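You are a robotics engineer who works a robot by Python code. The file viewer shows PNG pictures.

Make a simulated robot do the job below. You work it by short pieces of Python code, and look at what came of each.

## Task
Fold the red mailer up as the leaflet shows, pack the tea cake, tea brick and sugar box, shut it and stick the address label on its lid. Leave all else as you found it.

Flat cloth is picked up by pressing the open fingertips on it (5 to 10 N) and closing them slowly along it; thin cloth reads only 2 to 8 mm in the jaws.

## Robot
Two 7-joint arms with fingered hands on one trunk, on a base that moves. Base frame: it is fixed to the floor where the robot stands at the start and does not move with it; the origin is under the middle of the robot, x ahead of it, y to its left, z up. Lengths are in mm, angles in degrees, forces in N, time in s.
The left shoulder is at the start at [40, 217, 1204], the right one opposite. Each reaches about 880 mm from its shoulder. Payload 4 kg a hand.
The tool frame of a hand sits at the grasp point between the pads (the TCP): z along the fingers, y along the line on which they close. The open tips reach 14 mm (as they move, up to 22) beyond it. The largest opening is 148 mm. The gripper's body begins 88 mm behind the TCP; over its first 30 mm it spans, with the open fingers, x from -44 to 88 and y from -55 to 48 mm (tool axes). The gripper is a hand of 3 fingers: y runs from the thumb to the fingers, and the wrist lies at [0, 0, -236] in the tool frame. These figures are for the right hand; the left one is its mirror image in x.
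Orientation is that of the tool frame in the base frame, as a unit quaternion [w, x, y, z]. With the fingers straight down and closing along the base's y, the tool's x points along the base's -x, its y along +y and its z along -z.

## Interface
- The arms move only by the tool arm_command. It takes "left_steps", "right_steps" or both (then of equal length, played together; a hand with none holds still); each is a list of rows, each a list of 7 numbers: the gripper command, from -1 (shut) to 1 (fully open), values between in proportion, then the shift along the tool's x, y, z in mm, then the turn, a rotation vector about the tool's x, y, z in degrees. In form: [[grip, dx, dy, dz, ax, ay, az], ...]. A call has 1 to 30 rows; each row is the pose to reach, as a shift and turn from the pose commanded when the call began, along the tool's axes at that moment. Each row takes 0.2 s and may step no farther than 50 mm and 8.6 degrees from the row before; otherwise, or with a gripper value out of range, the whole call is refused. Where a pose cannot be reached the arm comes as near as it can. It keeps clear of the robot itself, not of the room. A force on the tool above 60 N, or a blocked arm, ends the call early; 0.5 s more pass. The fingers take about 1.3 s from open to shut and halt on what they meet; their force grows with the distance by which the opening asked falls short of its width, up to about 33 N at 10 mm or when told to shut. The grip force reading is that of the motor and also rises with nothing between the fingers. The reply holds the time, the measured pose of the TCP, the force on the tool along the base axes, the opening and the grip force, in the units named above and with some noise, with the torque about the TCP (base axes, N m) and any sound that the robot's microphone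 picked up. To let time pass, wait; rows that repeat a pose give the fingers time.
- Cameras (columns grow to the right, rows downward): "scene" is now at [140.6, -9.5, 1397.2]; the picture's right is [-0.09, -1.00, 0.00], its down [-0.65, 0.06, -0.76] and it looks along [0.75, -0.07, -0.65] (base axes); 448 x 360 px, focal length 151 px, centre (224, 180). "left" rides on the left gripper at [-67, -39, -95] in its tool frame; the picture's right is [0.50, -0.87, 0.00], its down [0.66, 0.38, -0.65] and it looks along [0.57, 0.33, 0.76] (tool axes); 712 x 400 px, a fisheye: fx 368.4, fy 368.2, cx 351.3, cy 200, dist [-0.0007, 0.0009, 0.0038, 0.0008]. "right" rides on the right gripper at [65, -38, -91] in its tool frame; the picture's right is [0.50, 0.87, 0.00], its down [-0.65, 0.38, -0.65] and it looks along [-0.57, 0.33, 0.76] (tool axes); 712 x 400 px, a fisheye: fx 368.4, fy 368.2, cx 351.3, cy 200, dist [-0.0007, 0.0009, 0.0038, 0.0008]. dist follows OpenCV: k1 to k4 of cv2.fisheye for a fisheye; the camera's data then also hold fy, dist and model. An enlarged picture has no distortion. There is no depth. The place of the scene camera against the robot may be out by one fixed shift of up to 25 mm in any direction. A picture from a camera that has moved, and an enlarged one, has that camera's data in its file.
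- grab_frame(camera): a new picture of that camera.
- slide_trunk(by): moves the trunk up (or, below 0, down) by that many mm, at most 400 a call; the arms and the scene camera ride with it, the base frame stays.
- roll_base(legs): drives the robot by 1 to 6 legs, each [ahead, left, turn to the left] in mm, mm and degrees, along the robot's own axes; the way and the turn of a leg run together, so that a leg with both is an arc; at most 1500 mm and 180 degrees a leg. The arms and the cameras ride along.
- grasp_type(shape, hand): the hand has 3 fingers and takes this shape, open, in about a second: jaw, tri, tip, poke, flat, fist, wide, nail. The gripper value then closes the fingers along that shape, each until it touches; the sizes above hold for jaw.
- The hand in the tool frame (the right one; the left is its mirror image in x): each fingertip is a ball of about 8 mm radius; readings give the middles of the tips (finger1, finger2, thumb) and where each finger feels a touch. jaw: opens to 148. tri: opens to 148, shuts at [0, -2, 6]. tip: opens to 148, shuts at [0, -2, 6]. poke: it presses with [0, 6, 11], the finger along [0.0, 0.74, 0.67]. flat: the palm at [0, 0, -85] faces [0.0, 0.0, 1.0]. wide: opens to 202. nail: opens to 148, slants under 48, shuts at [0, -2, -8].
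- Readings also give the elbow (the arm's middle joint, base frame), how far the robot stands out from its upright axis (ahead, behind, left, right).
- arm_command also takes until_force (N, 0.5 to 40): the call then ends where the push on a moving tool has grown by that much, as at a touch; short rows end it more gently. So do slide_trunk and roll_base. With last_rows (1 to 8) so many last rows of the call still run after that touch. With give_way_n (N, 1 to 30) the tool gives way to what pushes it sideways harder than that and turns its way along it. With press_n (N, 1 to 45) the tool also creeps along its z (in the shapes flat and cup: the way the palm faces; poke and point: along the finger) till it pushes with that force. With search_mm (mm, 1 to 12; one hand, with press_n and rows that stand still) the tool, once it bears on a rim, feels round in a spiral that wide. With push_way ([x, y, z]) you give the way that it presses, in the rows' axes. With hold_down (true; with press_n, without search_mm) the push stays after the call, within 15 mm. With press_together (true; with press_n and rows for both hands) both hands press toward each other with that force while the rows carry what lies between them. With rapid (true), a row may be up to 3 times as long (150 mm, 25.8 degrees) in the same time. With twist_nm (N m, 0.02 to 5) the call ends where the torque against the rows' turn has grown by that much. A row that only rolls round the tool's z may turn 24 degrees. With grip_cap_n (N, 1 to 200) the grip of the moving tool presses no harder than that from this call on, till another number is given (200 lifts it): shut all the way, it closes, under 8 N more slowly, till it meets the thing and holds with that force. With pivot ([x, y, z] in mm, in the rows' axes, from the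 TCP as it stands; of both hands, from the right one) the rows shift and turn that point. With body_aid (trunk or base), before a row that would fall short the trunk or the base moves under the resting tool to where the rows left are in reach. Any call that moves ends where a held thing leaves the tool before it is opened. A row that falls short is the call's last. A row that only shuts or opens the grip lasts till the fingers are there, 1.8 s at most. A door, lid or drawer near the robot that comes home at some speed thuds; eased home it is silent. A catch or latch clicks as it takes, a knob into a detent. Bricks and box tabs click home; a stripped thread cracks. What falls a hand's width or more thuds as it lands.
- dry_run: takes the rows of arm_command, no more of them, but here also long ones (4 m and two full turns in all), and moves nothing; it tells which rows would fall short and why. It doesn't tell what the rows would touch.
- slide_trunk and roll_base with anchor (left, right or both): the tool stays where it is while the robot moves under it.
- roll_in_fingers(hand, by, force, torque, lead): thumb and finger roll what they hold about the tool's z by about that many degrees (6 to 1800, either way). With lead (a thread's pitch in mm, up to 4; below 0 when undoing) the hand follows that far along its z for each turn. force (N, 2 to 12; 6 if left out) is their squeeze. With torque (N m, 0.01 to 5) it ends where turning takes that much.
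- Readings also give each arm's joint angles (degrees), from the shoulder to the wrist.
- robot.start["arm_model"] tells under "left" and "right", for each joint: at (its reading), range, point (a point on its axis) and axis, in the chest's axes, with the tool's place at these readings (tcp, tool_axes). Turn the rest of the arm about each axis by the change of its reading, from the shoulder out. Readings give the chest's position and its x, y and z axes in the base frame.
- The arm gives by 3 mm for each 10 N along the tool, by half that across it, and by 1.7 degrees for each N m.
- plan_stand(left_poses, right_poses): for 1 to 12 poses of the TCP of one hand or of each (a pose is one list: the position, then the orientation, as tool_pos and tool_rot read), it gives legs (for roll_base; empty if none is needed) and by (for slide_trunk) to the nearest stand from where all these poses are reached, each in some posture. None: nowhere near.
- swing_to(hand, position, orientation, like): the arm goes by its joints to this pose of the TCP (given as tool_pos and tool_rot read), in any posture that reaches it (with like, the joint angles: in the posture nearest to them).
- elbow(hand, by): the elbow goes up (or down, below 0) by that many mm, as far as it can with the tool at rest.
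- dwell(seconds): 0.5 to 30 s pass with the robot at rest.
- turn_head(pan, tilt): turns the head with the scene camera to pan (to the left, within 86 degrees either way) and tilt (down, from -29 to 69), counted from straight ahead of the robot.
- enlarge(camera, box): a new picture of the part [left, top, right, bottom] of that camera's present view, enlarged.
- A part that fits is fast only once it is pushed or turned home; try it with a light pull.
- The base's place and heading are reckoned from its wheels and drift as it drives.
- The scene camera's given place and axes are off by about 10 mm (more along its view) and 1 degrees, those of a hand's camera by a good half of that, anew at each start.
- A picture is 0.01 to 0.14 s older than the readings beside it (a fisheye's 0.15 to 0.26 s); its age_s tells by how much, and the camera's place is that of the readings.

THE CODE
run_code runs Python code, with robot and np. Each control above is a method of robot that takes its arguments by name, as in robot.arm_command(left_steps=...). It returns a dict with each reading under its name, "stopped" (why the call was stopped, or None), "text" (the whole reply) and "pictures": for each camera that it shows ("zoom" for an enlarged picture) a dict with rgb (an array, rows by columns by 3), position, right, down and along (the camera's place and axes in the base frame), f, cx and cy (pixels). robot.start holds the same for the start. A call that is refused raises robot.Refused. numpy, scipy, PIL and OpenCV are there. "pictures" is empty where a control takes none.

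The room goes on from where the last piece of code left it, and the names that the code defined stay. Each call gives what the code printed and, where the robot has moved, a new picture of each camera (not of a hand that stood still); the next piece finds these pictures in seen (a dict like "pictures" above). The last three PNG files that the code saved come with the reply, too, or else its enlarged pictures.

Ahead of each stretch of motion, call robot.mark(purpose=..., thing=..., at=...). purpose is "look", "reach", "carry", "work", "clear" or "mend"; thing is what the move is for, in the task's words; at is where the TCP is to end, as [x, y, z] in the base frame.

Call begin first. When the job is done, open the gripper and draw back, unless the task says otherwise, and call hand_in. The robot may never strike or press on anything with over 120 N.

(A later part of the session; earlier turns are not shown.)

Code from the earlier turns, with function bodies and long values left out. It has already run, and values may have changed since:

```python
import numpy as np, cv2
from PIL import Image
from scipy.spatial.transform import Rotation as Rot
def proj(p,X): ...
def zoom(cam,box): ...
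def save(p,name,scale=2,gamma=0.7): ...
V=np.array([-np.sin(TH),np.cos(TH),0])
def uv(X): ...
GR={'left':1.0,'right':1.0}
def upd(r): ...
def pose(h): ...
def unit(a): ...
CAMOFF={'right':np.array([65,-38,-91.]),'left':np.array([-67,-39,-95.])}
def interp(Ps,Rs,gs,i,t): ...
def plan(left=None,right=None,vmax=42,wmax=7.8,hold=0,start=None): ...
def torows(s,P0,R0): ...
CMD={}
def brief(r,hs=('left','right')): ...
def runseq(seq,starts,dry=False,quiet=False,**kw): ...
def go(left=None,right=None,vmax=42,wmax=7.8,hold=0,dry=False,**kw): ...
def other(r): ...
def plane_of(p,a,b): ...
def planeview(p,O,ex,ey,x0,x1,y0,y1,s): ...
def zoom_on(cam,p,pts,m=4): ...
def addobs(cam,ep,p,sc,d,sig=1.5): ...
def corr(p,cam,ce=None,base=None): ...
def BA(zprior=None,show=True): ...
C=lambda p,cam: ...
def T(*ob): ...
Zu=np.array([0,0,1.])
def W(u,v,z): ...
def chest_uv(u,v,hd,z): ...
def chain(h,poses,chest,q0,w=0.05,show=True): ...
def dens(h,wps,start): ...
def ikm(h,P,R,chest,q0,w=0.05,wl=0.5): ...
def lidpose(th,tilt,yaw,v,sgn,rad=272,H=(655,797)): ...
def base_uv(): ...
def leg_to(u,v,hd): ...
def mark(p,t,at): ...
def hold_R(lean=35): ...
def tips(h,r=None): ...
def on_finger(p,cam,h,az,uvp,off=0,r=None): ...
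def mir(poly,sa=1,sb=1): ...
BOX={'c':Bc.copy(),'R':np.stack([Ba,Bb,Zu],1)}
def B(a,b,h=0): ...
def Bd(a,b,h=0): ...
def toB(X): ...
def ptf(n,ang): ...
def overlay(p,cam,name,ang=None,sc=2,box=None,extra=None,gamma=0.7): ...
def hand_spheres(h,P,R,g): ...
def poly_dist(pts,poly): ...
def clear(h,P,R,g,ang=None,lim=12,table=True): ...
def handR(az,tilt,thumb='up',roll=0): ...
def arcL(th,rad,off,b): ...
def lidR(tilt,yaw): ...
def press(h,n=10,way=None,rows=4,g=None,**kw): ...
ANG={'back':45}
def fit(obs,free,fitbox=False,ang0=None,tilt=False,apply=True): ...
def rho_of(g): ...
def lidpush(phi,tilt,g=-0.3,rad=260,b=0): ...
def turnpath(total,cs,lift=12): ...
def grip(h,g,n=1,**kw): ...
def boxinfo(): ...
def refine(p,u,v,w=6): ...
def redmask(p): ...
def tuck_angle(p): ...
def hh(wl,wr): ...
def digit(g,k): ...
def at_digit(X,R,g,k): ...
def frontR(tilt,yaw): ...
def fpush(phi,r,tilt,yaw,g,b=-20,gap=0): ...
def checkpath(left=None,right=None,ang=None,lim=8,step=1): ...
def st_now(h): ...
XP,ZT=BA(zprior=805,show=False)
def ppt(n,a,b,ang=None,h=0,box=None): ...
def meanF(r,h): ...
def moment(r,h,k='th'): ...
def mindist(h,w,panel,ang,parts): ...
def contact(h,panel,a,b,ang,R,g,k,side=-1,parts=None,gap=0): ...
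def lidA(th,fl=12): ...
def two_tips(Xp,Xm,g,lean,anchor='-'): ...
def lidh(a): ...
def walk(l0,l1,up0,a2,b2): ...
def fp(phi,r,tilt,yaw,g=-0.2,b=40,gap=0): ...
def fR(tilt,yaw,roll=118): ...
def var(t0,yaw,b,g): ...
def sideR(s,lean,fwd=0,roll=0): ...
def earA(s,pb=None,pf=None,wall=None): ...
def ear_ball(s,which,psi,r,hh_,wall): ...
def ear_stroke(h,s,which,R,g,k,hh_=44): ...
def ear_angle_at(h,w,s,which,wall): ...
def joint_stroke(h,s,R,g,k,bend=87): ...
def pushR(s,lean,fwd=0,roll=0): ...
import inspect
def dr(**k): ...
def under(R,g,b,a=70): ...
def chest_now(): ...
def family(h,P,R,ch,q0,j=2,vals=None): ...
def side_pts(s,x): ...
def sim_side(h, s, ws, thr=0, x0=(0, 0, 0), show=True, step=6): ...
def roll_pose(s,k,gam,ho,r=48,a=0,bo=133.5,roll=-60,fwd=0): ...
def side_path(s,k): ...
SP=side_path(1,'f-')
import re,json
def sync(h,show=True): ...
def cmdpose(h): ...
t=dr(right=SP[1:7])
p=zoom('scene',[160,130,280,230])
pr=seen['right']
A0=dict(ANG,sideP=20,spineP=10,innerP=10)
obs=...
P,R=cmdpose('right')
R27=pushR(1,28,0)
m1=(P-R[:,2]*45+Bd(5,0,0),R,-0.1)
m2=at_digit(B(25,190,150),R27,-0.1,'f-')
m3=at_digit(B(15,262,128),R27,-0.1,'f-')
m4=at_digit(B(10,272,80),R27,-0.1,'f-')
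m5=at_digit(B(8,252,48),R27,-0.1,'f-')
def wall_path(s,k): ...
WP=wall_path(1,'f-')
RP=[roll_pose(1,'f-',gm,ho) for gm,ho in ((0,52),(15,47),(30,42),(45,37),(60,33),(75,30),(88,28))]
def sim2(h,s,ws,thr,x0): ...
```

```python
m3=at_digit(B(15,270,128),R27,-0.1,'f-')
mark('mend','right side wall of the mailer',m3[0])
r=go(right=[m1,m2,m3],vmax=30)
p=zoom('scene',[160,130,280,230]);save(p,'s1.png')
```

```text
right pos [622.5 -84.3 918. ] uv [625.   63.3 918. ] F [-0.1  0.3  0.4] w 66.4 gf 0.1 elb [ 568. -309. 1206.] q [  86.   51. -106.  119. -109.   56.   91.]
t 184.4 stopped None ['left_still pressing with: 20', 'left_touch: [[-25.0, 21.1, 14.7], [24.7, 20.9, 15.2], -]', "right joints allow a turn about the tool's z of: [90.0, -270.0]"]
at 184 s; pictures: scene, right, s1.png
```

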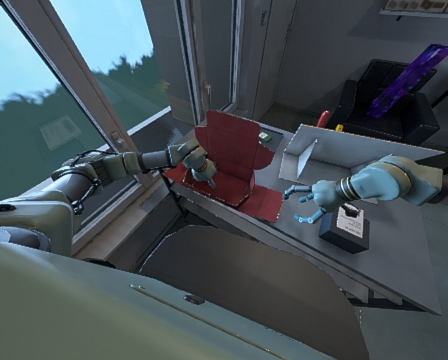

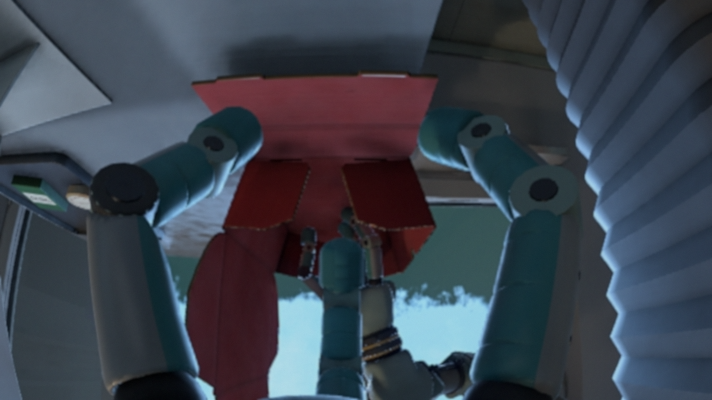

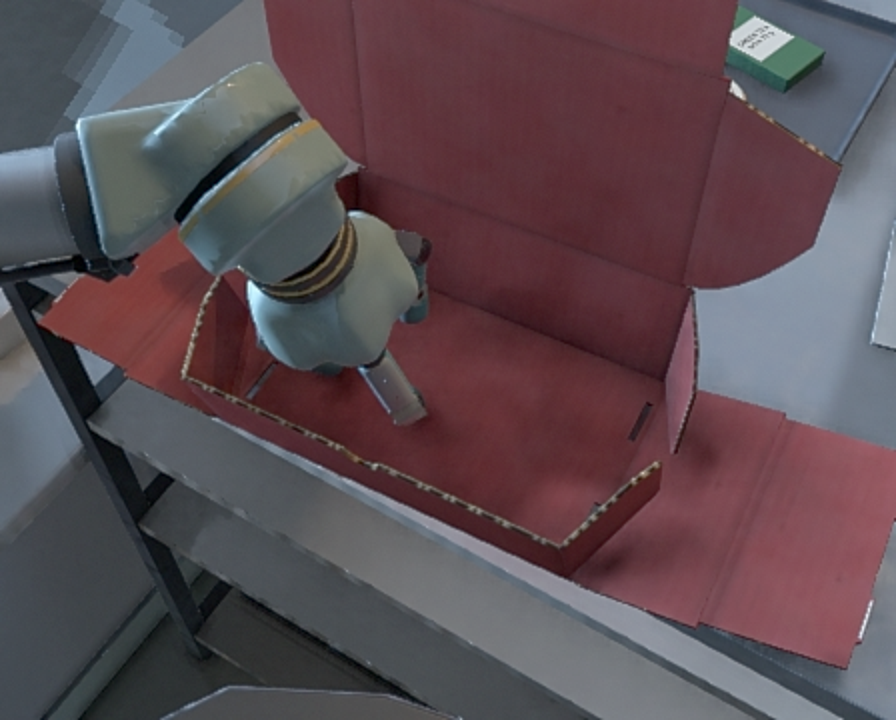

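```python
pr=seen['right']
obs=[(p,'scene',2,[('front',152.3,-121,184,376),('front',152.3,121,561,547),('base',78,122.5,573,579),('back',-155,-121,358,168),('back',-155,121,694,290),('base',-78,122.5,667,381),('innerM',73,-278,38,322),('flapP',-277,178,841,166),('flapP',-223,178,815,249),('sideP',79,198.5,699,626),('sideP',-79,198.5,785,413),('innerP',73,278,848,668),('bearP',-81,191,678,452),('fearP',135.5,195,658,463)]),
     (pr,'right',1,[('innerP',-73,278,192,84),('innerP',73,278,438,79),('bearP',-81,191,309,166),('fearP',81,191,342,167),('front',152.3,121,435,227),('back',-155,121,224,229)])]
ang,box=fit(obs,['front','back','lid','sideP','innerP','bearP','fearP'],fitbox=True,ang0=dict(ANG,sideP=12,spineP=3,innerP=3))
boxinfo();overlay(pr,'right','r1o.png',extra=tips('right'))
print(toB(ppt('innerP',73,278)),toB(ppt('sideP',0,198.5)))
```

```text
{'front': 73.9, 'back': 75.2, 'lid': 13.0, 'sideP': 11.7, 'innerP': -3.2, 'bearP': 67.8, 'fearP': 70.3} box [ 0.3 -0.7  0.4] res [-1.1  0.3  0.4  1.3 -1.2 -0.1 -0.8 -2.1  0.9  0.1  1.2  2.7  1.8  2.9  0.4  1.4 -0.3 -3.3 -2.  -0.6 -0.8  0.5 -1.6 -0.4 -2.5  2.2  0.1 -2.  -0.8
  0.1 -0.2 -0.3 -1.1 -4.8  0.4 -3.  -0.2 -1.5 -2.2 -1.4]
box centre [618.1 371.8 804.2] yaw(a from -u) 4.5 up [0.0, 0.0, 1.0]
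[ 72.6 273.1  31.5] [  0.  195.7  15.4]
at 184 s; pictures: r1o.png
```

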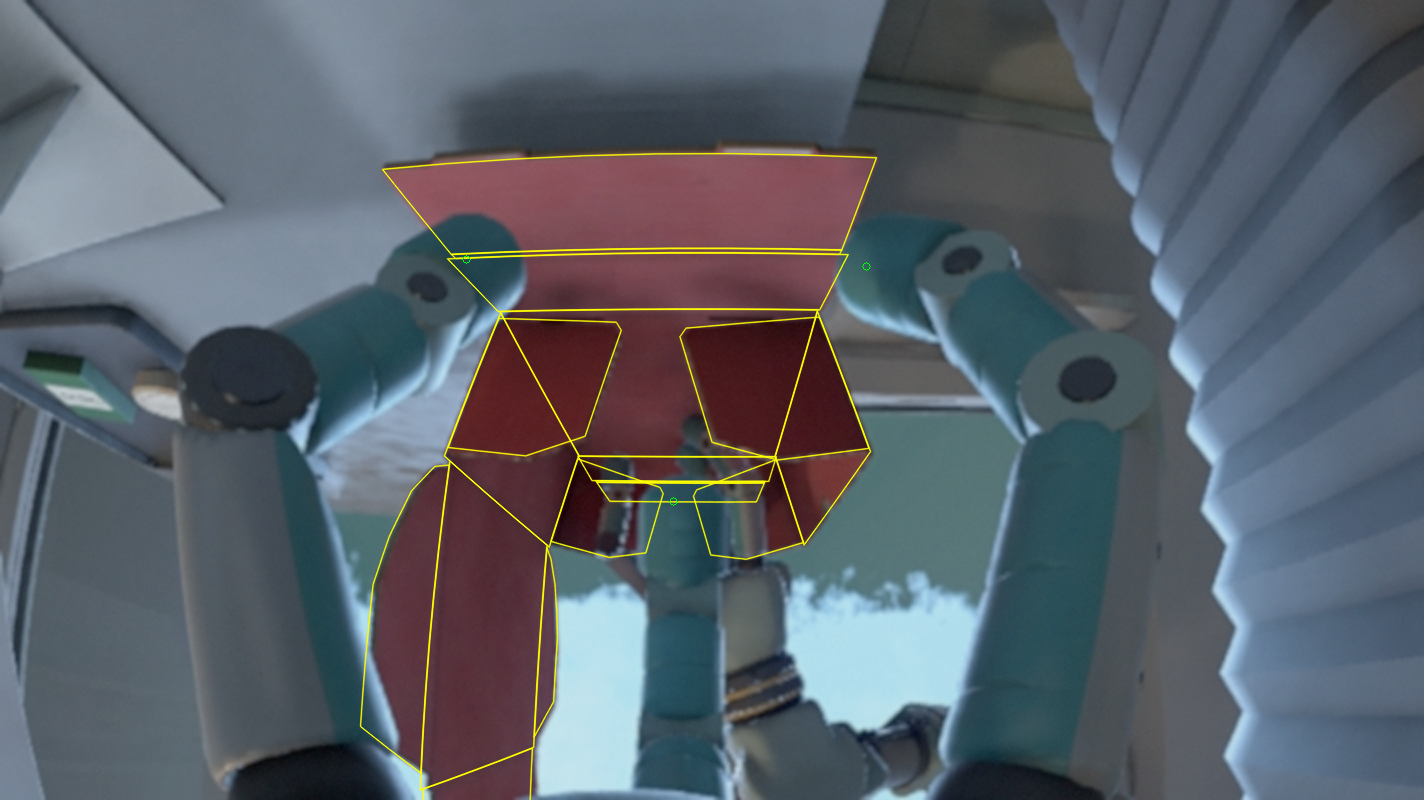

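```python
ANG.update(spineP=0,innerP=0)
def at_mid(X,R,g,k):
    m=(digit(g,'th')+digit(g,'f+' if k=='f-' else 'f-'))/2;return (X-R@m,R,g)
def lift_path(s,k):
    L=[(298,12,44,0.1),(264,10,44,0.1),(254,32,42,0.1),(232,60,38,0.1),(205,82,34,0.1),(175,98,30,0.1),(145,106,28,0.1)]
    return [at_mid(B(0,s*b,h_),pushR(s,l,0),g_,k) for b,h_,l,g_ in L]
LP=lift_path(1,'f-')
print([clear('right',*w,lim=8) for w in LP[:2]])
checkpath(right=LP[:2],lim=6)
F=dict(ANG);ANG.update(fearP=88,bearP=88)
for thr in (0,40):
    print(thr);sim_side('right',1,LP,thr,x0=(12,0,0))
ANG.update(F)
out=[at_digit(B(0,135,160),R27,0,'f-'),at_digit(B(0,225,140),R27,-0.1,'f-'),at_digit(B(0,272,105),R27,-0.1,'f-')]
print([toB(w[0]+w[1]@digit(w[2],'f-')).round() for w in LP])
print(dr(right=LP+out))
```

```text
[['TABLE:thtip=6'], ['innerP-:f12=-1', 'innerP-:th2=-1', 'TABLE:thtip=4']]
6 steps
   (4, ['r:TABLE:thtip=5'])
   (5, ['r:innerP-:f12=-1', 'r:innerP-:th2=-1', 'r:TABLE:thtip=4'])
0
1 [0. 0. 0.] inner thtip 2.1 ['TABLE:thtip=4']
2 [0. 0. 0.] inner thtip 24.2 []
3 [0. 0. 0.] inner thtip 52.4 []
4 [0. 0. 0.] inner thtip 74.5 []
5 [0. 0. 0.] side thtip 90.6 []
6 [0. 0. 0.] side thtip 98.6 []
40
1 [0. 0. 0.] inner thtip 2.1 ['TABLE:thtip=4']
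2 [0. 0. 0.] inner thtip 24.2 []
3 [0. 0. 0.] inner thtip 52.4 []
4 [0. 0. 0.] inner thtip 74.5 []
5 [0. 0. 0.] side thtip 90.6 []
6 [0. 0. 0.] side thtip 98.6 []
[array([  0., 245.,  63.]), array([  0., 211.,  61.]), array([  0., 200.,  81.]), array([  0., 174., 105.]), array([  0., 144., 123.]), array([  0., 112., 135.]), array([  0.,  81., 140.])]
every row is in reach
at 184 s; pictures: scene
```

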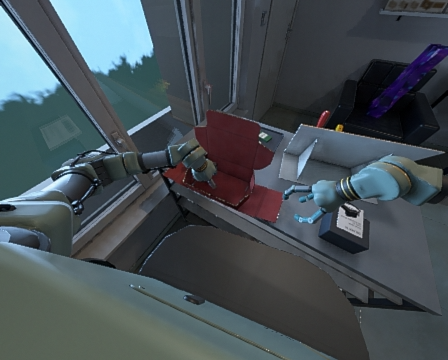

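```python
src=inspect.getsource(sim_side).replace("lo=np.maximum(0,x-12)","lo=np.maximum(np.array(x0,float),x-12)").replace("hi=np.minimum([91,95,95],x+25)","hi=np.maximum(lo+0.1,np.minimum([91,95,95],x+25))")
exec(src)
F=dict(ANG);ANG.update(fearP=88,bearP=88)
for thr in (0,40):
    print(thr);sim_side('right',1,LP+out,thr,x0=(11,0,0))
ANG.update(F)
```

```text
0
1 [11.  0.  0.] inner f12 -0.0 ['TABLE:thtip=4']
2 [15.  6.  7.] inner f12 -0.0 []
3 [22. 14. 15.] inner f12 -0.0 []
4 [37. 19. 18.] inner f1tip -0.0 []
5 [11.  0.  0.] side thtip 78.6 []
6 [11.  0.  0.] side thtip 92.2 []
7 [11.  0.  0.] inner thtip 104.7 []
8 [11.  0.  0.] inner f1tip 74.1 []
9 [11.  0.  0.] inner f1tip 62.2 []
40
1 [11.  0.  0.] inner f12 -0.0 ['TABLE:thtip=4']
2 [16.  6.  6.] inner f12 -0.0 []
3 [11.  0.  0.] inner thtip 30.1 []
4 [11.  0.  0.] inner thtip 57.0 []
5 [11.  0.  0.] side thtip 78.6 []
6 [11.  0.  0.] side thtip 92.2 []
7 [11.  0.  0.] inner thtip 104.7 []
8 [11.  0.  0.] inner f1tip 74.1 []
9 [11.  0.  0.] inner f1tip 62.2 []
at 184 s; pictures: none, as the robot has not moved
```

```python
src=src.replace("x-12)","x-1.5)").replace("x+25)","x+6)").replace("range(2)","range(4)")
exec(src)
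F=dict(ANG);ANG.update(fearP=88,bearP=88)
for thr in (0,40):
    print(thr);sim_side('right',1,LP+out,thr,x0=(11,0,0),step=4)
ANG.update(F)
```

```text
0
1 [11.  0.  0.] inner f12 -0.0 ['TABLE:thtip=4']
2 [16.  5.  5.] inner f11 -0.0 []
3 [24. 13. 13.] inner f12 -0.0 []
4 [35. 21. 21.] inner f1tip -0.0 []
5 [46. 31. 30.] inner f1tip -0.0 []
6 [54. 39. 39.] inner f1tip -0.0 []
7 [39. 26. 25.] inner f1tip -0.0 []
8 [11.  0.  0.] inner f1tip 74.1 []
9 [11.  0.  0.] inner f1tip 62.2 []
40
1 [12.  0.  0.] inner f12 -0.0 ['TABLE:thtip=4']
2 [17.  4.  4.] inner f11 -0.0 []
3 [25. 11. 11.] inner f12 -0.0 []
4 [38. 18. 17.] inner f1tip -0.0 []
5 [49. 27. 26.] inner f1tip -0.0 []
6 [59. 35. 35.] inner f1tip -0.0 []
7 [46. 19. 19.] inner f1tip -0.0 []
8 [11.  0.  0.] inner f1tip 74.1 []
9 [11.  0.  0.] inner f1tip 62.2 []
at 184 s; pictures: none, as the robot has not moved
```

```python
def lift_path(s,k):
    L=[(298,13,44,0.1),(264,11,44,0.1),(252,30,42,0.1),(228,49,38,0.1),(198,64,34,0.1),(170,74,30,0.1),(146,80,28,0.1)]
    return [at_mid(B(0,s*b,h_),pushR(s,l,0),g_,k) for b,h_,l,g_ in L]
LP=lift_path(1,'f-')
out=[at_digit(B(0,135,140),R27,0.05,'f-'),at_digit(B(0,215,145),R27,-0.05,'f-'),at_digit(B(0,268,125),R27,-0.1,'f-')]
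F=dict(ANG);ANG.update(fearP=88,bearP=88)
sim_side('right',1,LP,20,x0=(11,0,0),step=4)
ANG.update(F)
t=dr(right=LP+out);print(t)
if 'every row' in t:
    mark('reach','right side wall of the mailer',LP[1][0])
    r=go(right=LP[:2],vmax=30)
    print([toB(x) for x in tips('right')])
    mark('work','right side wall of the mailer',LP[-1][0])
    r=go(right=LP[2:],vmax=18)
    p=zoom('scene',[160,130,280,230]);save(p,'s1.png')
```

```text
1 [12.  1.  1.] inner f12 -0.0 []
2 [16.  5.  5.] inner f11 -0.0 []
3 [22. 12. 13.] inner f11 -0.0 []
4 [37. 22. 20.] inner f1tip -0.0 []
5 [59. 36. 21.] inner f1tip -0.0 []
6 [78. 30. 12.] inner f1tip -0.0 []
every row is in reach
right pos [640.5 -67.6 854.9] uv [638.6  83.8 854.9] F [-0.6 -0.7  1.6] w 79.7 gf 0.1 elb [ 557. -313. 1141.] q [  71.   51. -101.  108.  -97.   39.   76.]
t 185.7 stopped stopped in row 5 (right hand): the force on the tool passed its limit at 86 N (the readings are from after the stop); the commanded pose is now the measured one ['left_touch: [[-34.2, 26.5, 17.1], [37.4, 28.1, 15.9], -]', "right joints allow a turn about the tool's z of: [100.0, -240.0]", 'stops so far: 1, the hardest at 86 N', 'stopped in row 5 (right hand): the force on the tool passed its limit at 86 N (the readings are from after the stop); the commanded pose is now the measured one']
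[array([ 44.4, 301.9,  31.9]), array([  1.5, 248. ,  77.6]), array([-38.8, 303.3,  30.1])]
right pos [666.2  92.  900.8] uv [626.3 245.  900.8] F [-0.8 -2.6  0.9] w 81.2 gf 0.1 elb [ 625. -137. 1180.] q [  83.   22. -102.  102. -116.   57.  106.]
t 188.5 stopped None ['left_touch: [[-27.2, 20.6, 15.7], [26.5, 20.2, 14.3], -]', 'right_touch: [[39.7, 25.9, 12.0], -, [-3.9, -50.4, 12.3]]', "right joints allow a turn about the tool's z of: [110.0, -280.0]", 'stops so far: 1, the hardest at 86 N']
at 189 s; hardest force stop 86 N; pictures: scene, right, s1.png
```

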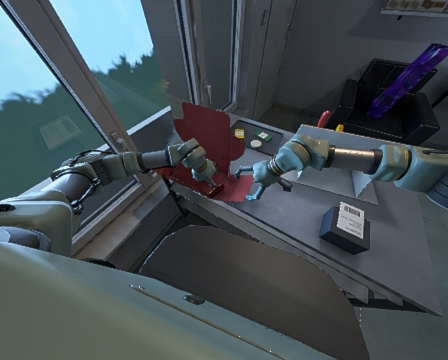

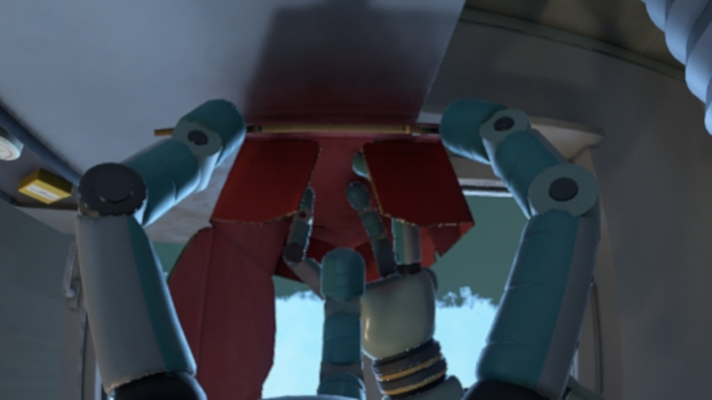

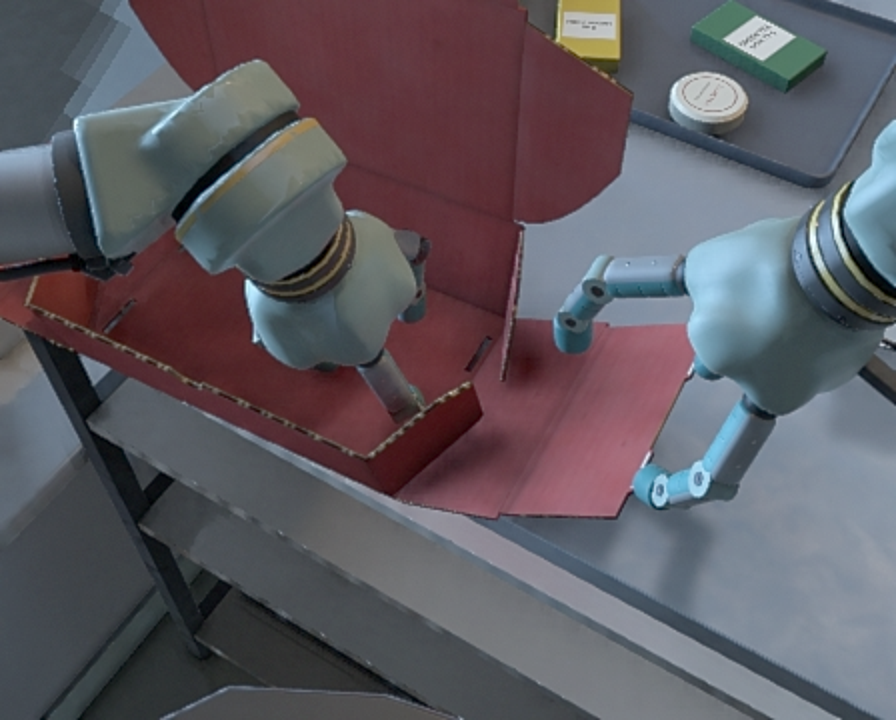

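```python
_go=go
def go(*a,ok=False,**k):
    r=_go(*a,**k)
    if not k.get('dry') and r['stopped'] and not ok and 'until_force' not in k: raise RuntimeError('STOPPED: '+str(r['stopped']))
    return r
pz=zoom('scene',[300,160,400,260]);save(pz,'d1.png')
q=C(pz,'scene')
im=cv2.resize((255*(pz['rgb']/255.)**0.7).astype(np.uint8),None,fx=2,fy=2,interpolation=cv2.INTER_CUBIC)
for c in ((643,-86),(643,-161),(755,-85),(757,-160)):
    cv2.circle(im,tuple(int(v) for v in (proj(q,W(c[0],c[1],877))+.5)*2),4,(0,255,0),1)
Image.fromarray(im).save('d1.png')
# where were hand parts at the strike?
w=LP[0]
for n_,x,rad in hand_spheres('right',*w):
    if n_ in('cam','wrist','neck'):print(n_,uv(x).round(),rad)
pw=zoom('scene',[110,80,400,280]);save(pw,'d2.png')
print([k for k in XP.keys()] if isinstance(XP,dict) else type(XP))
```

```text
neck [649. -23. 954.] 36
neck [651. -47. 979.] 40
wrist [ 654.  -78. 1011.] 55
wrist [ 656. -106. 1040.] 55
cam [651. -39. 856.] 20
cam [650. -33. 883.] 14
['BfL', 'BfR', 'BnL', 'BnR', 'ELb', 'ELb2', 'ELf', 'ELf2', 'ERb', 'ERf', 'FwL', 'FwR', 'GR1', 'GR2', 'GR3', 'GR4', 'LBfl', 'LBfr', 'LBnl', 'LBnr', 'LFL', 'LFR', 'LhL', 'LhR', 'LtL', 'LtR', 'SG1', 'SG2', 'SG3', 'SG4', 'SLf', 'SLn', 'SRf', 'SRn', 'STl', 'STr', 'TBnl']
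at 189 s; pictures: d1.png, d2.png
```

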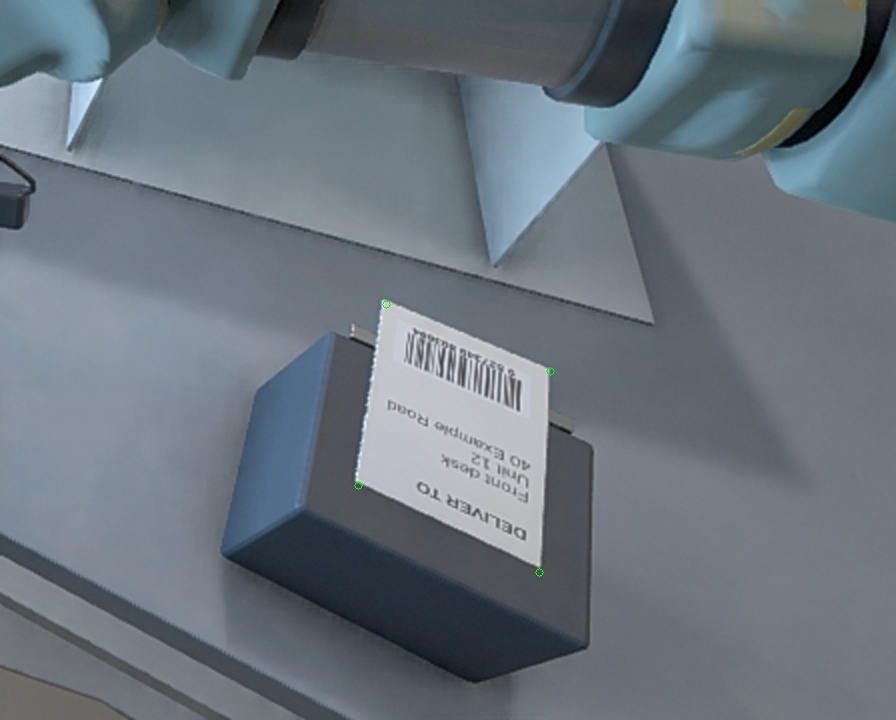

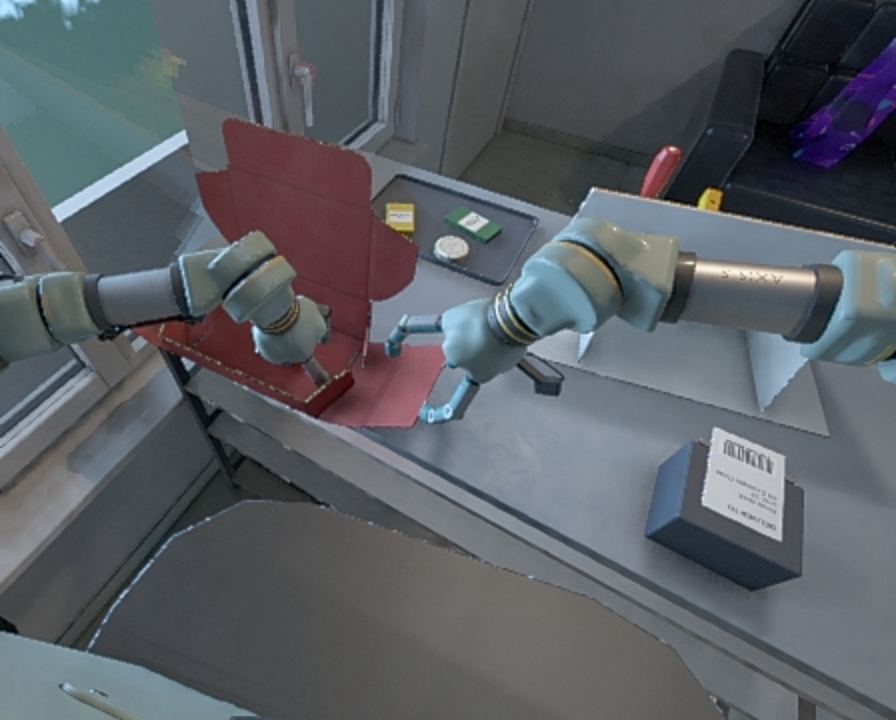

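```python
_clear=clear
def boxdist(x,lo,hi):
    return np.linalg.norm(np.maximum(0,np.maximum(np.array(lo)-x,x-np.array(hi))))
def obst(x):
    x=uv(x);d={'DISP':boxdist(x,(610,-195,790),(732,-50,880)),'LABEL':boxdist(x,(640,-163,872),(760,-83,882)),'WALL':800-x[1],'TRAY':boxdist(x,(918,235,790),(1147,552,822))}
    e=unit(np.array([887-810,-254-156.]));n=np.array([-e[1],e[0]]);y=x[:2]-[810,156];s_,t_=y@e,y@n
    d['STAND']=boxdist(np.array([s_,t_,x[2]]),(-5,-3,790),(425,160,1060));return d
def clear(h,P,R,g,ang=None,lim=12,table=True):
    out=_clear(h,P,R,g,ang,lim,table);best={}
    for n_,x,rad in hand_spheres(h,P,R,g):
        for k,d in obst(x).items():
            if d-rad<best.get(k,(1e9,))[0]:best[k]=(d-rad,n_)
    return out+[f'{k}:{v[1]}={v[0]:.0f}' for k,v in best.items() if v[0]<max(lim,25)]
print(clear('right',*LP[0]))
pr=seen['right']
BOX['c']=BOX['c']+V*115
obs=[(p,'scene',2,[('front',152.3,-121,27,305),('front',152.3,121,369,459),('base',78,122.5,396,497),('back',-155,121,523,223),('flapP',-277,178,632,91),('flapP',-223,178,620,173),('sideP',79,198.5,497,518),('sideP',-79,198.5,608,323),('innerP',73,278,617,517),('bearP',-81,191,503,380),('fearP',135.5,195,472,382),('lid',-310,113,527,10)]),
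     (pr,'right',1,[('innerP',-73,278,155,134),('bearP',-81,191,320,144),('fearP',81,191,362,146),('front',152.3,121,472,224),('back',-155,121,212,221)])]
ang,box=fit(obs,['front','back','lid','sideP','innerP','bearP','fearP'],fitbox=True,ang0=dict(ANG,sideP=25,spineP=3,innerP=3))
boxinfo();overlay(p,'scene','s1o.png');print([toB(x) for x in tips('right')],[toB(x) for x in tips('left')]);print(toB(ppt('innerP',0,278)))
```

```text
['TABLE:thtip=7', 'DISP:cam=-9']
{'front': 74.6, 'back': 74.1, 'lid': 13.2, 'sideP': 26.1, 'innerP': 5.9, 'bearP': 68.1, 'fearP': 69.1} box [-8.   4.2  0.3] res [-1.  -0.4  0.1  0.2  0.5  0.3  0.8  0.9 -0.   2.3 -0.3 -0.9  0.1 -0.3 -1.3  0.8 -0.4  0.1 -1.1  0.7 -0.4 -1.1  0.1 -1.  -1.  -0.1 -1.  -0.9  0.6
 -1.9  0.9  0.1 -2.5  1.8]
box centre [609.4 489.  804.2] yaw(a from -u) 4.8 up [0.0, 0.0, 1.0]
[array([ 45.4, 263. ,  78.9]), array([  3.2, 198.8, 113.7]), array([-39.4, 263.7,  81. ])] [array([10.6, 33.1,  8.4]), array([16. , 92.2,  8.6]), array([-34.5,  69.1,  26.9])]
[  0.  254.6  78.1]
at 189 s; pictures: s1o.png
```

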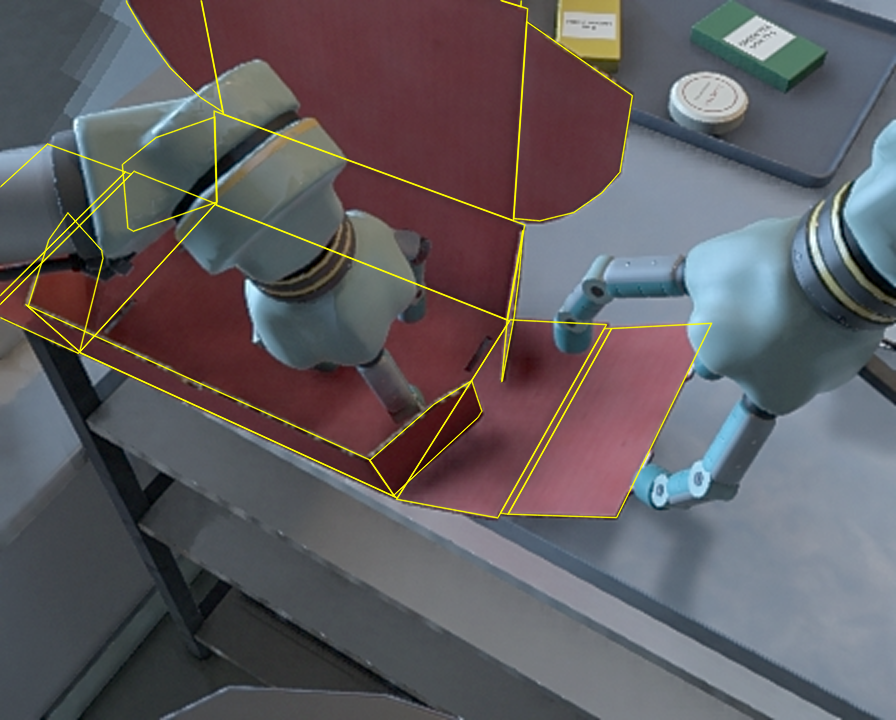

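```python
def hold_pose(h,b,tilt=14,g_=0.05,a=89.5,dh=0,k=None):
    k=k or ('f-' if h=='left' else 'f+')
    R=handR(0,90-tilt,'up',120 if k=='f+' else -120)
    if (BOX['R'].T@(R@digit(g_,k)))[0]<10:R=handR(0,90-tilt,'up',-120 if k=='f+' else 120)
    o='f+' if k=='f-' else 'f-';dz=(R@(digit(g_,k)-digit(g_,'th')))[2]
    return at_digit(B(a,b,8+dz+dh),R,g_,k)
HL=hold_pose('left',-50,dh=3)
print([toB(HL[0]+HL[1]@digit(HL[2],k)).round() for k in ('f-','f+','th')],toB(HL[0]+HL[1]@CAMOFF['left']))
print(np.degrees(Rot.from_matrix(HL[1]@pose('left')[1].T).magnitude()))
print(clear('left',*HL,ang=dict(ANG,front=89),lim=25))
sync('left');sync('right')
P,R=cmdpose('left')
l1=(P+Bd(-3,-20,35),R,-0.3);l2=hold_pose('left',-35,a=108,dh=72);l3=hold_pose('left',-50,a=118,dh=45);l4=hold_pose('left',-50,a=112,dh=14)
checkpath(left=[l1,l2,l3,l4,HL],lim=6)
print(dr(left=[l1,l2,l3,l4,HL]))
```

```text
[array([ 90., -50.,  28.]), array([21., -9., 11.]), array([ 21., -91.,  11.])] [  57.  -117.3  124. ]
73.41737508752237
['base+:f1tip=3', 'base+:f2tip=22', 'base+:thtip=3', 'front-:f21=-1', 'sideM+:th2=25', 'TABLE:thtip=6']
sync left [ 0. -0. -0.]
sync right [-0. -0.  0.]
18 steps
   (9, ['l:front+:f2tip=6'])
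   (15, ['l:front-:f21=4'])
   (16, ['l:front-:f21=-7'])
   (17, ['l:base+:f1tip=3', 'l:base+:thtip=3', 'l:front+:f22=-10', 'l:TABLE:thtip=6'])
every row is in reach
at 189 s; pictures: scene
```

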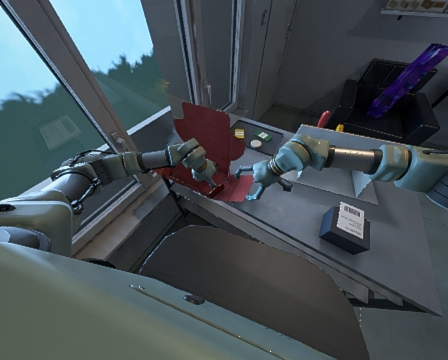

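```python
def hold2(h,b,tilt,a_in=21,dh=0,g_=0.05):
    k='f-' if h=='left' else 'f+';o='f+' if k=='f-' else 'f-';R=hold_pose(h,b,tilt,g_)[1]
    return (B(a_in,b,8+dh)-R@(digit(g_,o)+digit(g_,'th'))/2,R,g_)
l1=(P+Bd(-3,-20,40),R,-0.3);l2=hold2('left',-35,4,40,85);l3=hold2('left',-50,-2,43,68);l4=hold2('left',-50,-3,21,3)
checkpath(left=[l1,l2,l3,l4],lim=6)
for t_ in (0,5,10,13,15):
    w=hold2('left',-50,t_);print(t_,[round(mindist('left',w,'front',dict(ANG,front=f_),('f2',)),1) for f_ in (75,80,85,88,90)])
Pr,Rr=cmdpose('right');LP=lift_path(1,'f-')
r1=(Pr+Bd(0,22,0),Rr,0.1);r2=at_mid(B(0,300,60),pushR(1,36,0),0.1,'f-');r3=at_mid(B(0,302,35),pushR(1,42,0),0.1,'f-')
checkpath(right=[r1,r2,r3,LP[0]],ang=dict(ANG,sideP=12,spineP=0,innerP=0),lim=6)
print(dr(left=[l1,l2,l3,l4,hold2('left',-50,13)]),dr(right=[r1,r2,r3]+LP))
```

```text
15 steps
   (11, ['l:front-:f2tip=5'])
   (12, ['l:front-:f22=3'])
   (13, ['l:front-:f22=1'])
   (14, ['l:base+:f1tip=3', 'l:base+:thtip=3', 'l:front-:f20=-6', 'l:TABLE:f1tip=6'])
0 [np.float64(-8.0), np.float64(-4.3), np.float64(0.5), np.float64(3.1), np.float64(3.4)]
5 [np.float64(-7.7), np.float64(-7.0), np.float64(-1.4), np.float64(2.1), np.float64(3.2)]
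10 [np.float64(-10.7), np.float64(-8.0), np.float64(-2.5), np.float64(-0.6), np.float64(1.3)]
13 [np.float64(-10.5), np.float64(-11.0), np.float64(-4.7), np.float64(-0.9), np.float64(1.4)]
15 [np.float64(-10.3), np.float64(-10.6), np.float64(-7.1), np.float64(-3.2), np.float64(-0.7)]
5 steps
every row is in reach every row is in reach
at 189 s; pictures: scene
```

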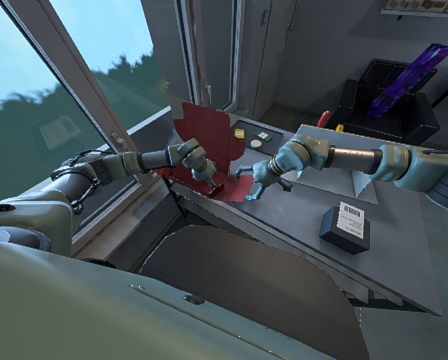

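```python
hk=dict(a_in=25,g_=0.1)
l2=hold2('left',-35,2,40,85,0.1);l3=hold2('left',-50,-6,42,68,0.1);l4=hold2('left',-50,-9,25,3,0.1)
checkpath(left=[l1,l2,l3,l4],lim=6)
for t_ in (10,14,17):
    w=hold2('left',-50,t_,**hk);print(t_,[float(round(mindist('left',w,'front',dict(ANG,front=f_),('f2',)),1)) for f_ in (80,83,85,88,90)],clear('left',*w,ang=dict(ANG,front=87,back=83),lim=20))
t=dr(left=[l1,l2,l3,l4],right=[r1,r2,r3,LP[0]]);print(t)
if 'every row' in t:
    mark('mend','red mailer',l4[0])
    r=go(left=[l1,l2,l3,l4],right=[r1,r2,r3,LP[0]],vmax=28)
    p=zoom('scene',[130,110,270,220]);save(p,'s1.png');overlay(p,'scene','s1o.png',dict(ANG,sideP=12,innerP=0))
```

```text
16 steps
   (8, ['l:front+:f2tip=4'])
   (15, ['l:base+:f1tip=3', 'l:base+:thtip=3', 'l:front-:f20=0', 'l:TABLE:f1tip=6'])
10 [-2.5, -0.5, 1.0, 3.9, 6.1] ['base+:f1tip=-0', 'base+:f2tip=20', 'base+:thtip=-0', 'front-:f20=2', 'tuck+:wrist=8', 'TABLE:thtip=2']
14 [-6.8, -2.9, -0.3, 3.5, 4.9] ['base+:f1tip=-0', 'base+:thtip=-0', 'front-:f21=2', 'lid+:wrist=9', 'tuck+:wrist=-12', 'TABLE:thtip=2']
17 [-9.0, -5.7, -3.5, 0.2, 2.8] ['base+:f1tip=-0', 'base+:thtip=-0', 'front-:f21=-2', 'lid+:wrist=-4', 'tuck+:wrist=-26', 'TABLE:thtip=2']
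every row is in reach
left pos [666.4 391.3 816.1] uv [556.6 536.1 816.1] F [-0.1 -0.7  0.3] w 80.8 gf 0.1 elb [ 252.  627. 1067.] q [  40.   55.  -52.  104. -152.   99.   61.]
right pos [664.5  52.6 839.8] uv [633.9 206.3 839.8] F [ 0.8 -0.3 -0.4] w 80.8 gf 0.0 elb [ 587. -218. 1103.] q [  67.   34.  -98.  100. -108.   35.   91.]
t 192.9 stopped None ["left joints allow a turn about the tool's z of: [260.0, -120.0]", "right joints allow a turn about the tool's z of: [130.0, -270.0]", 'stops so far: 1, the hardest at 86 N']
at 193 s; pictures: scene, right, left, s1.png, s1o.png
```

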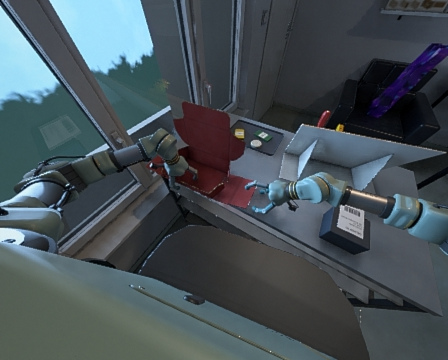

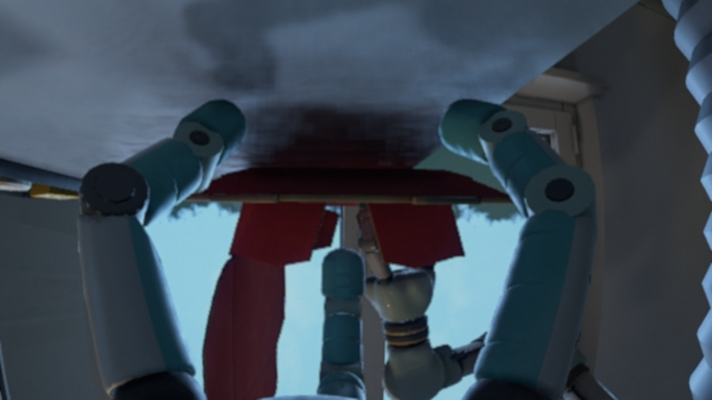

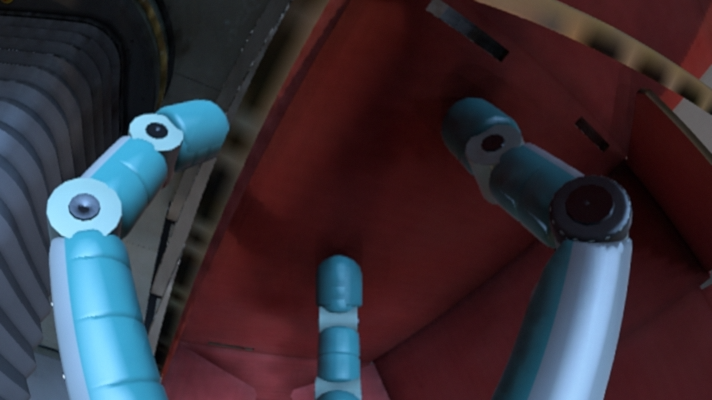

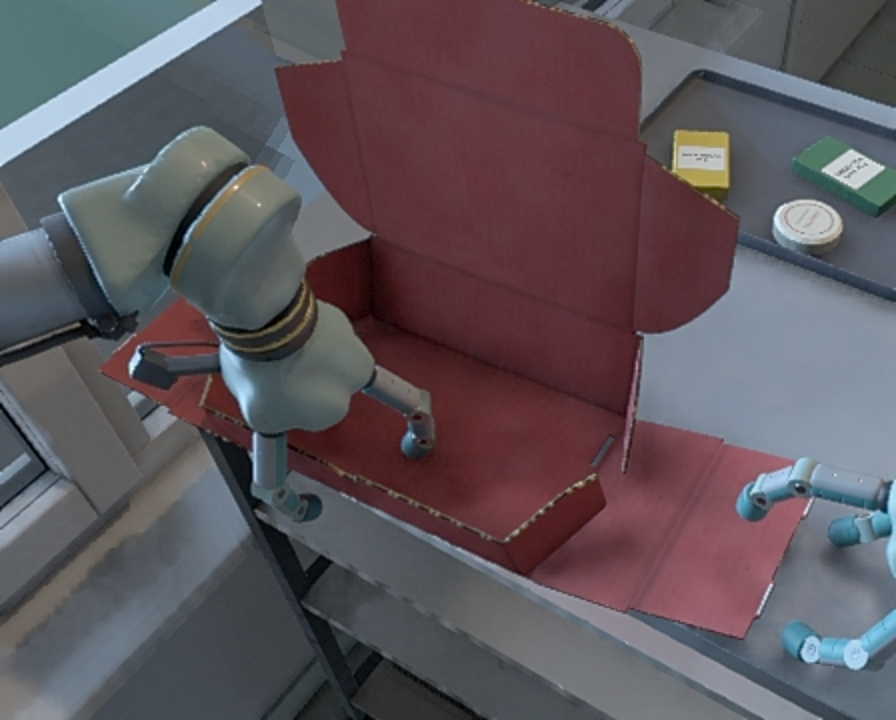

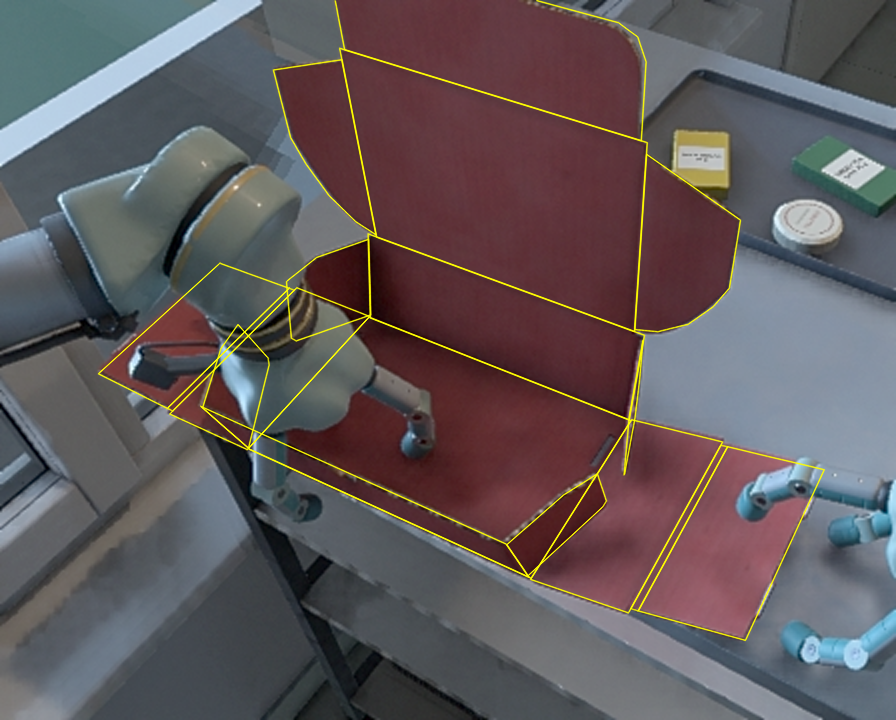

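```python
def way(h,v):
    return [float(x) for x in cmdpose(h)[1].T@unit(v)]
mark('work','red mailer',hold2('left',-50,12,22,0,0.1)[0])
w0=hold2('left',-50,-9,25,-1,0.1)
seq,st=plan([w0,w0,w0,hold2('left',-50,2,23.5,-1,0.1),hold2('left',-50,12,22,-1,0.1)],None,20,5,1,{h:cmdpose(h) for h in ('left','right')})
r=runseq(seq,st,press_n=22,push_way=way('left',-Zu),hold_down=True)
print([toB(x) for x in tips('left')])
p=zoom('scene',[130,110,270,220]);save(p,'s1.png');overlay(p,'scene','s1o.png',dict(ANG,sideP=12,innerP=0,front=85))
```

```text
left pos [673.8 388.6 821.8] uv [564.5 535.2 821.8] F [-4.6  3.2 32.7] w 80.1 gf 0.1 elb [ 331.  606. 1088.] q [  56.   46.  -65.   83. -148.  117.   45.]
t 195.3 stopped None ['left_still pressing with: 22', 'left_touch: [[-46.7, 26.5, -45.2], [42.9, 21.8, 14.3], [5.3, -52.3, 13.7]]', "left joints allow a turn about the tool's z of: [230.0, -140.0]", 'stops so far: 1, the hardest at 86 N']
[array([ 89.7, -49.4,  20.9]), array([19.7, -8. ,  7.3]), array([ 19. , -91.5,   7.3])]
at 195 s; pictures: scene, left, s1.png, s1o.png
```

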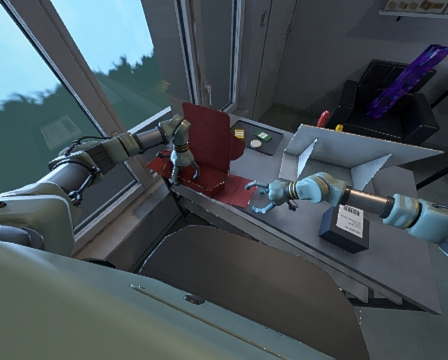

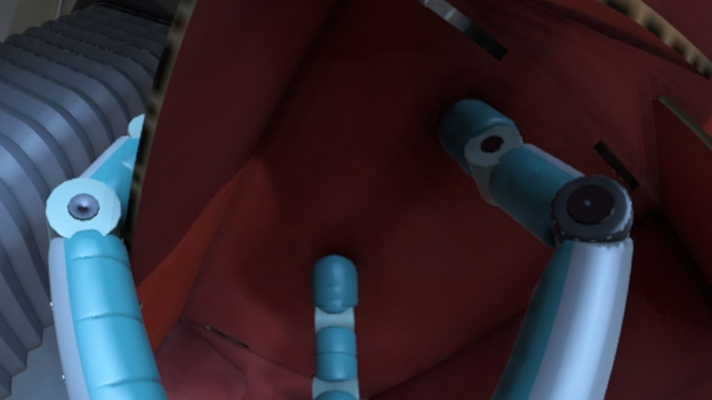

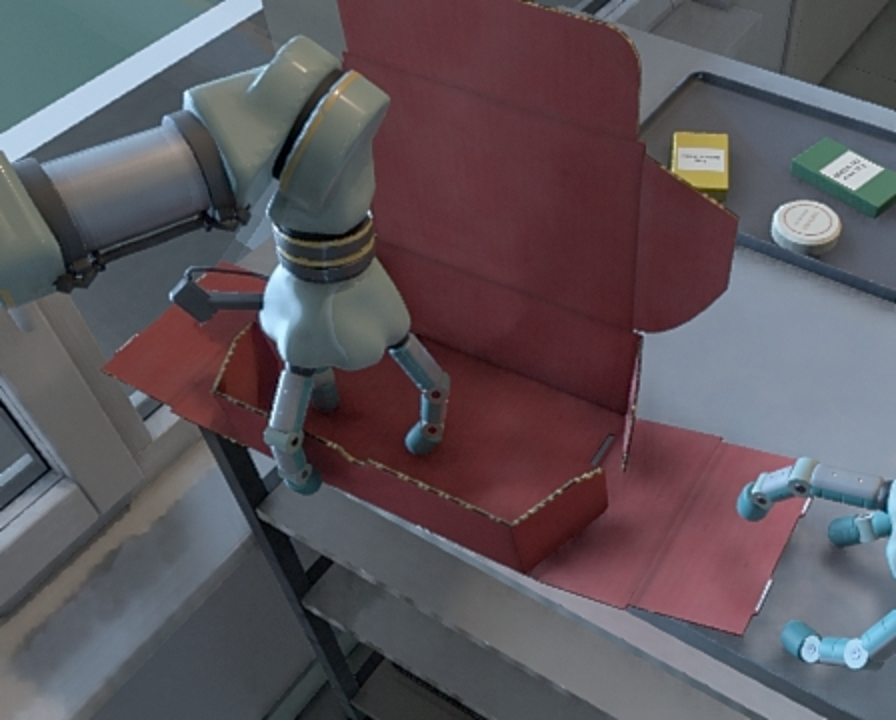

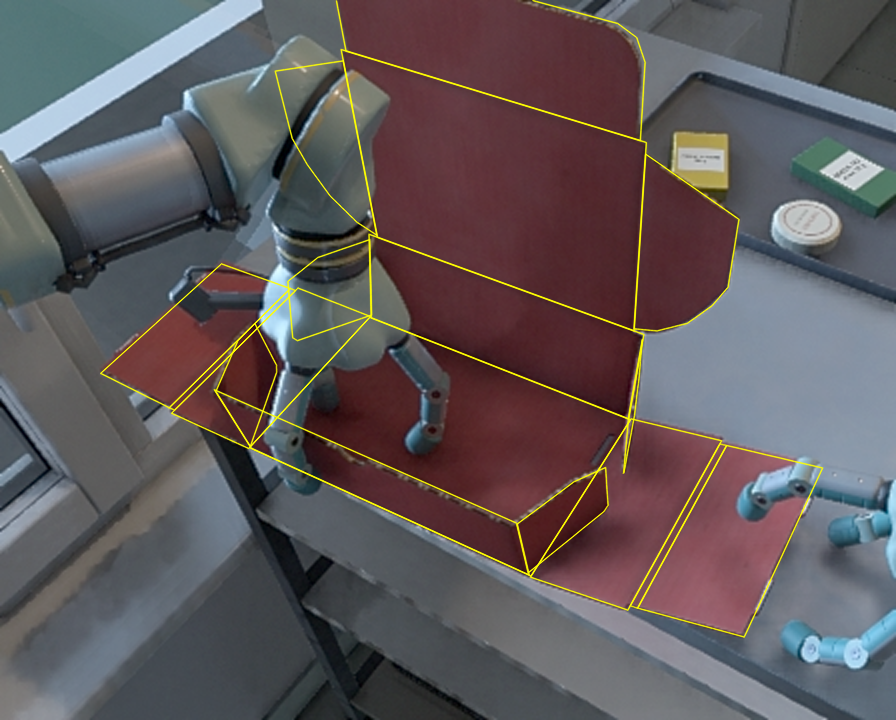

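```python
ANG.update(sideP=13,spineP=0,innerP=0,front=85)
print([[c for c in clear('right',*w,lim=5) if not c.startswith(('inner','side','spine'))] for w in LP],[hh(st_now('left'),w)[0] for w in LP])
t=dr(right=LP[1:]);print(t)
if 'every row' in t:
    mark('work','right side wall of the mailer',LP[-1][0])
    r=go(right=LP[1:],vmax=16)
    print([toB(x) for x in tips('right')])
    p=zoom('scene',[130,110,270,220]);save(p,'s1.png')
```

```text
[[], [], [], [], [], [], ['fearP-:f1tip=1', 'bearP-:thtip=-5']] [225, 191, 178, 154, 125, 99, 77]
every row is in reach
right pos [686.3 206.3 902.7] uv [619.2 360.8 902.7] F [ 0.  -0.6 -1.1] w 80.9 gf 0.0 elb [ 613.  -24. 1172.] q [  82.    4. -100.   84. -113.   58.  104.]
t 198.7 stopped None ['left_still pressing with: 22', 'left_touch: [[-48.3, 28.5, -42.8], [45.9, 20.2, 15.2], [4.7, -52.4, 13.2]]', 'right_touch: [[37.2, 27.7, 8.4], -, [-5.4, -44.6, 8.7]]', "right joints allow a turn about the tool's z of: [100.0, -280.0]", 'stops so far: 1, the hardest at 86 N']
[array([ 42.8, 147.6,  81.6]), array([  0.4,  83. , 116.1]), array([-40.7, 147.1,  81.5])]
at 199 s; pictures: scene, right, s1.png
```

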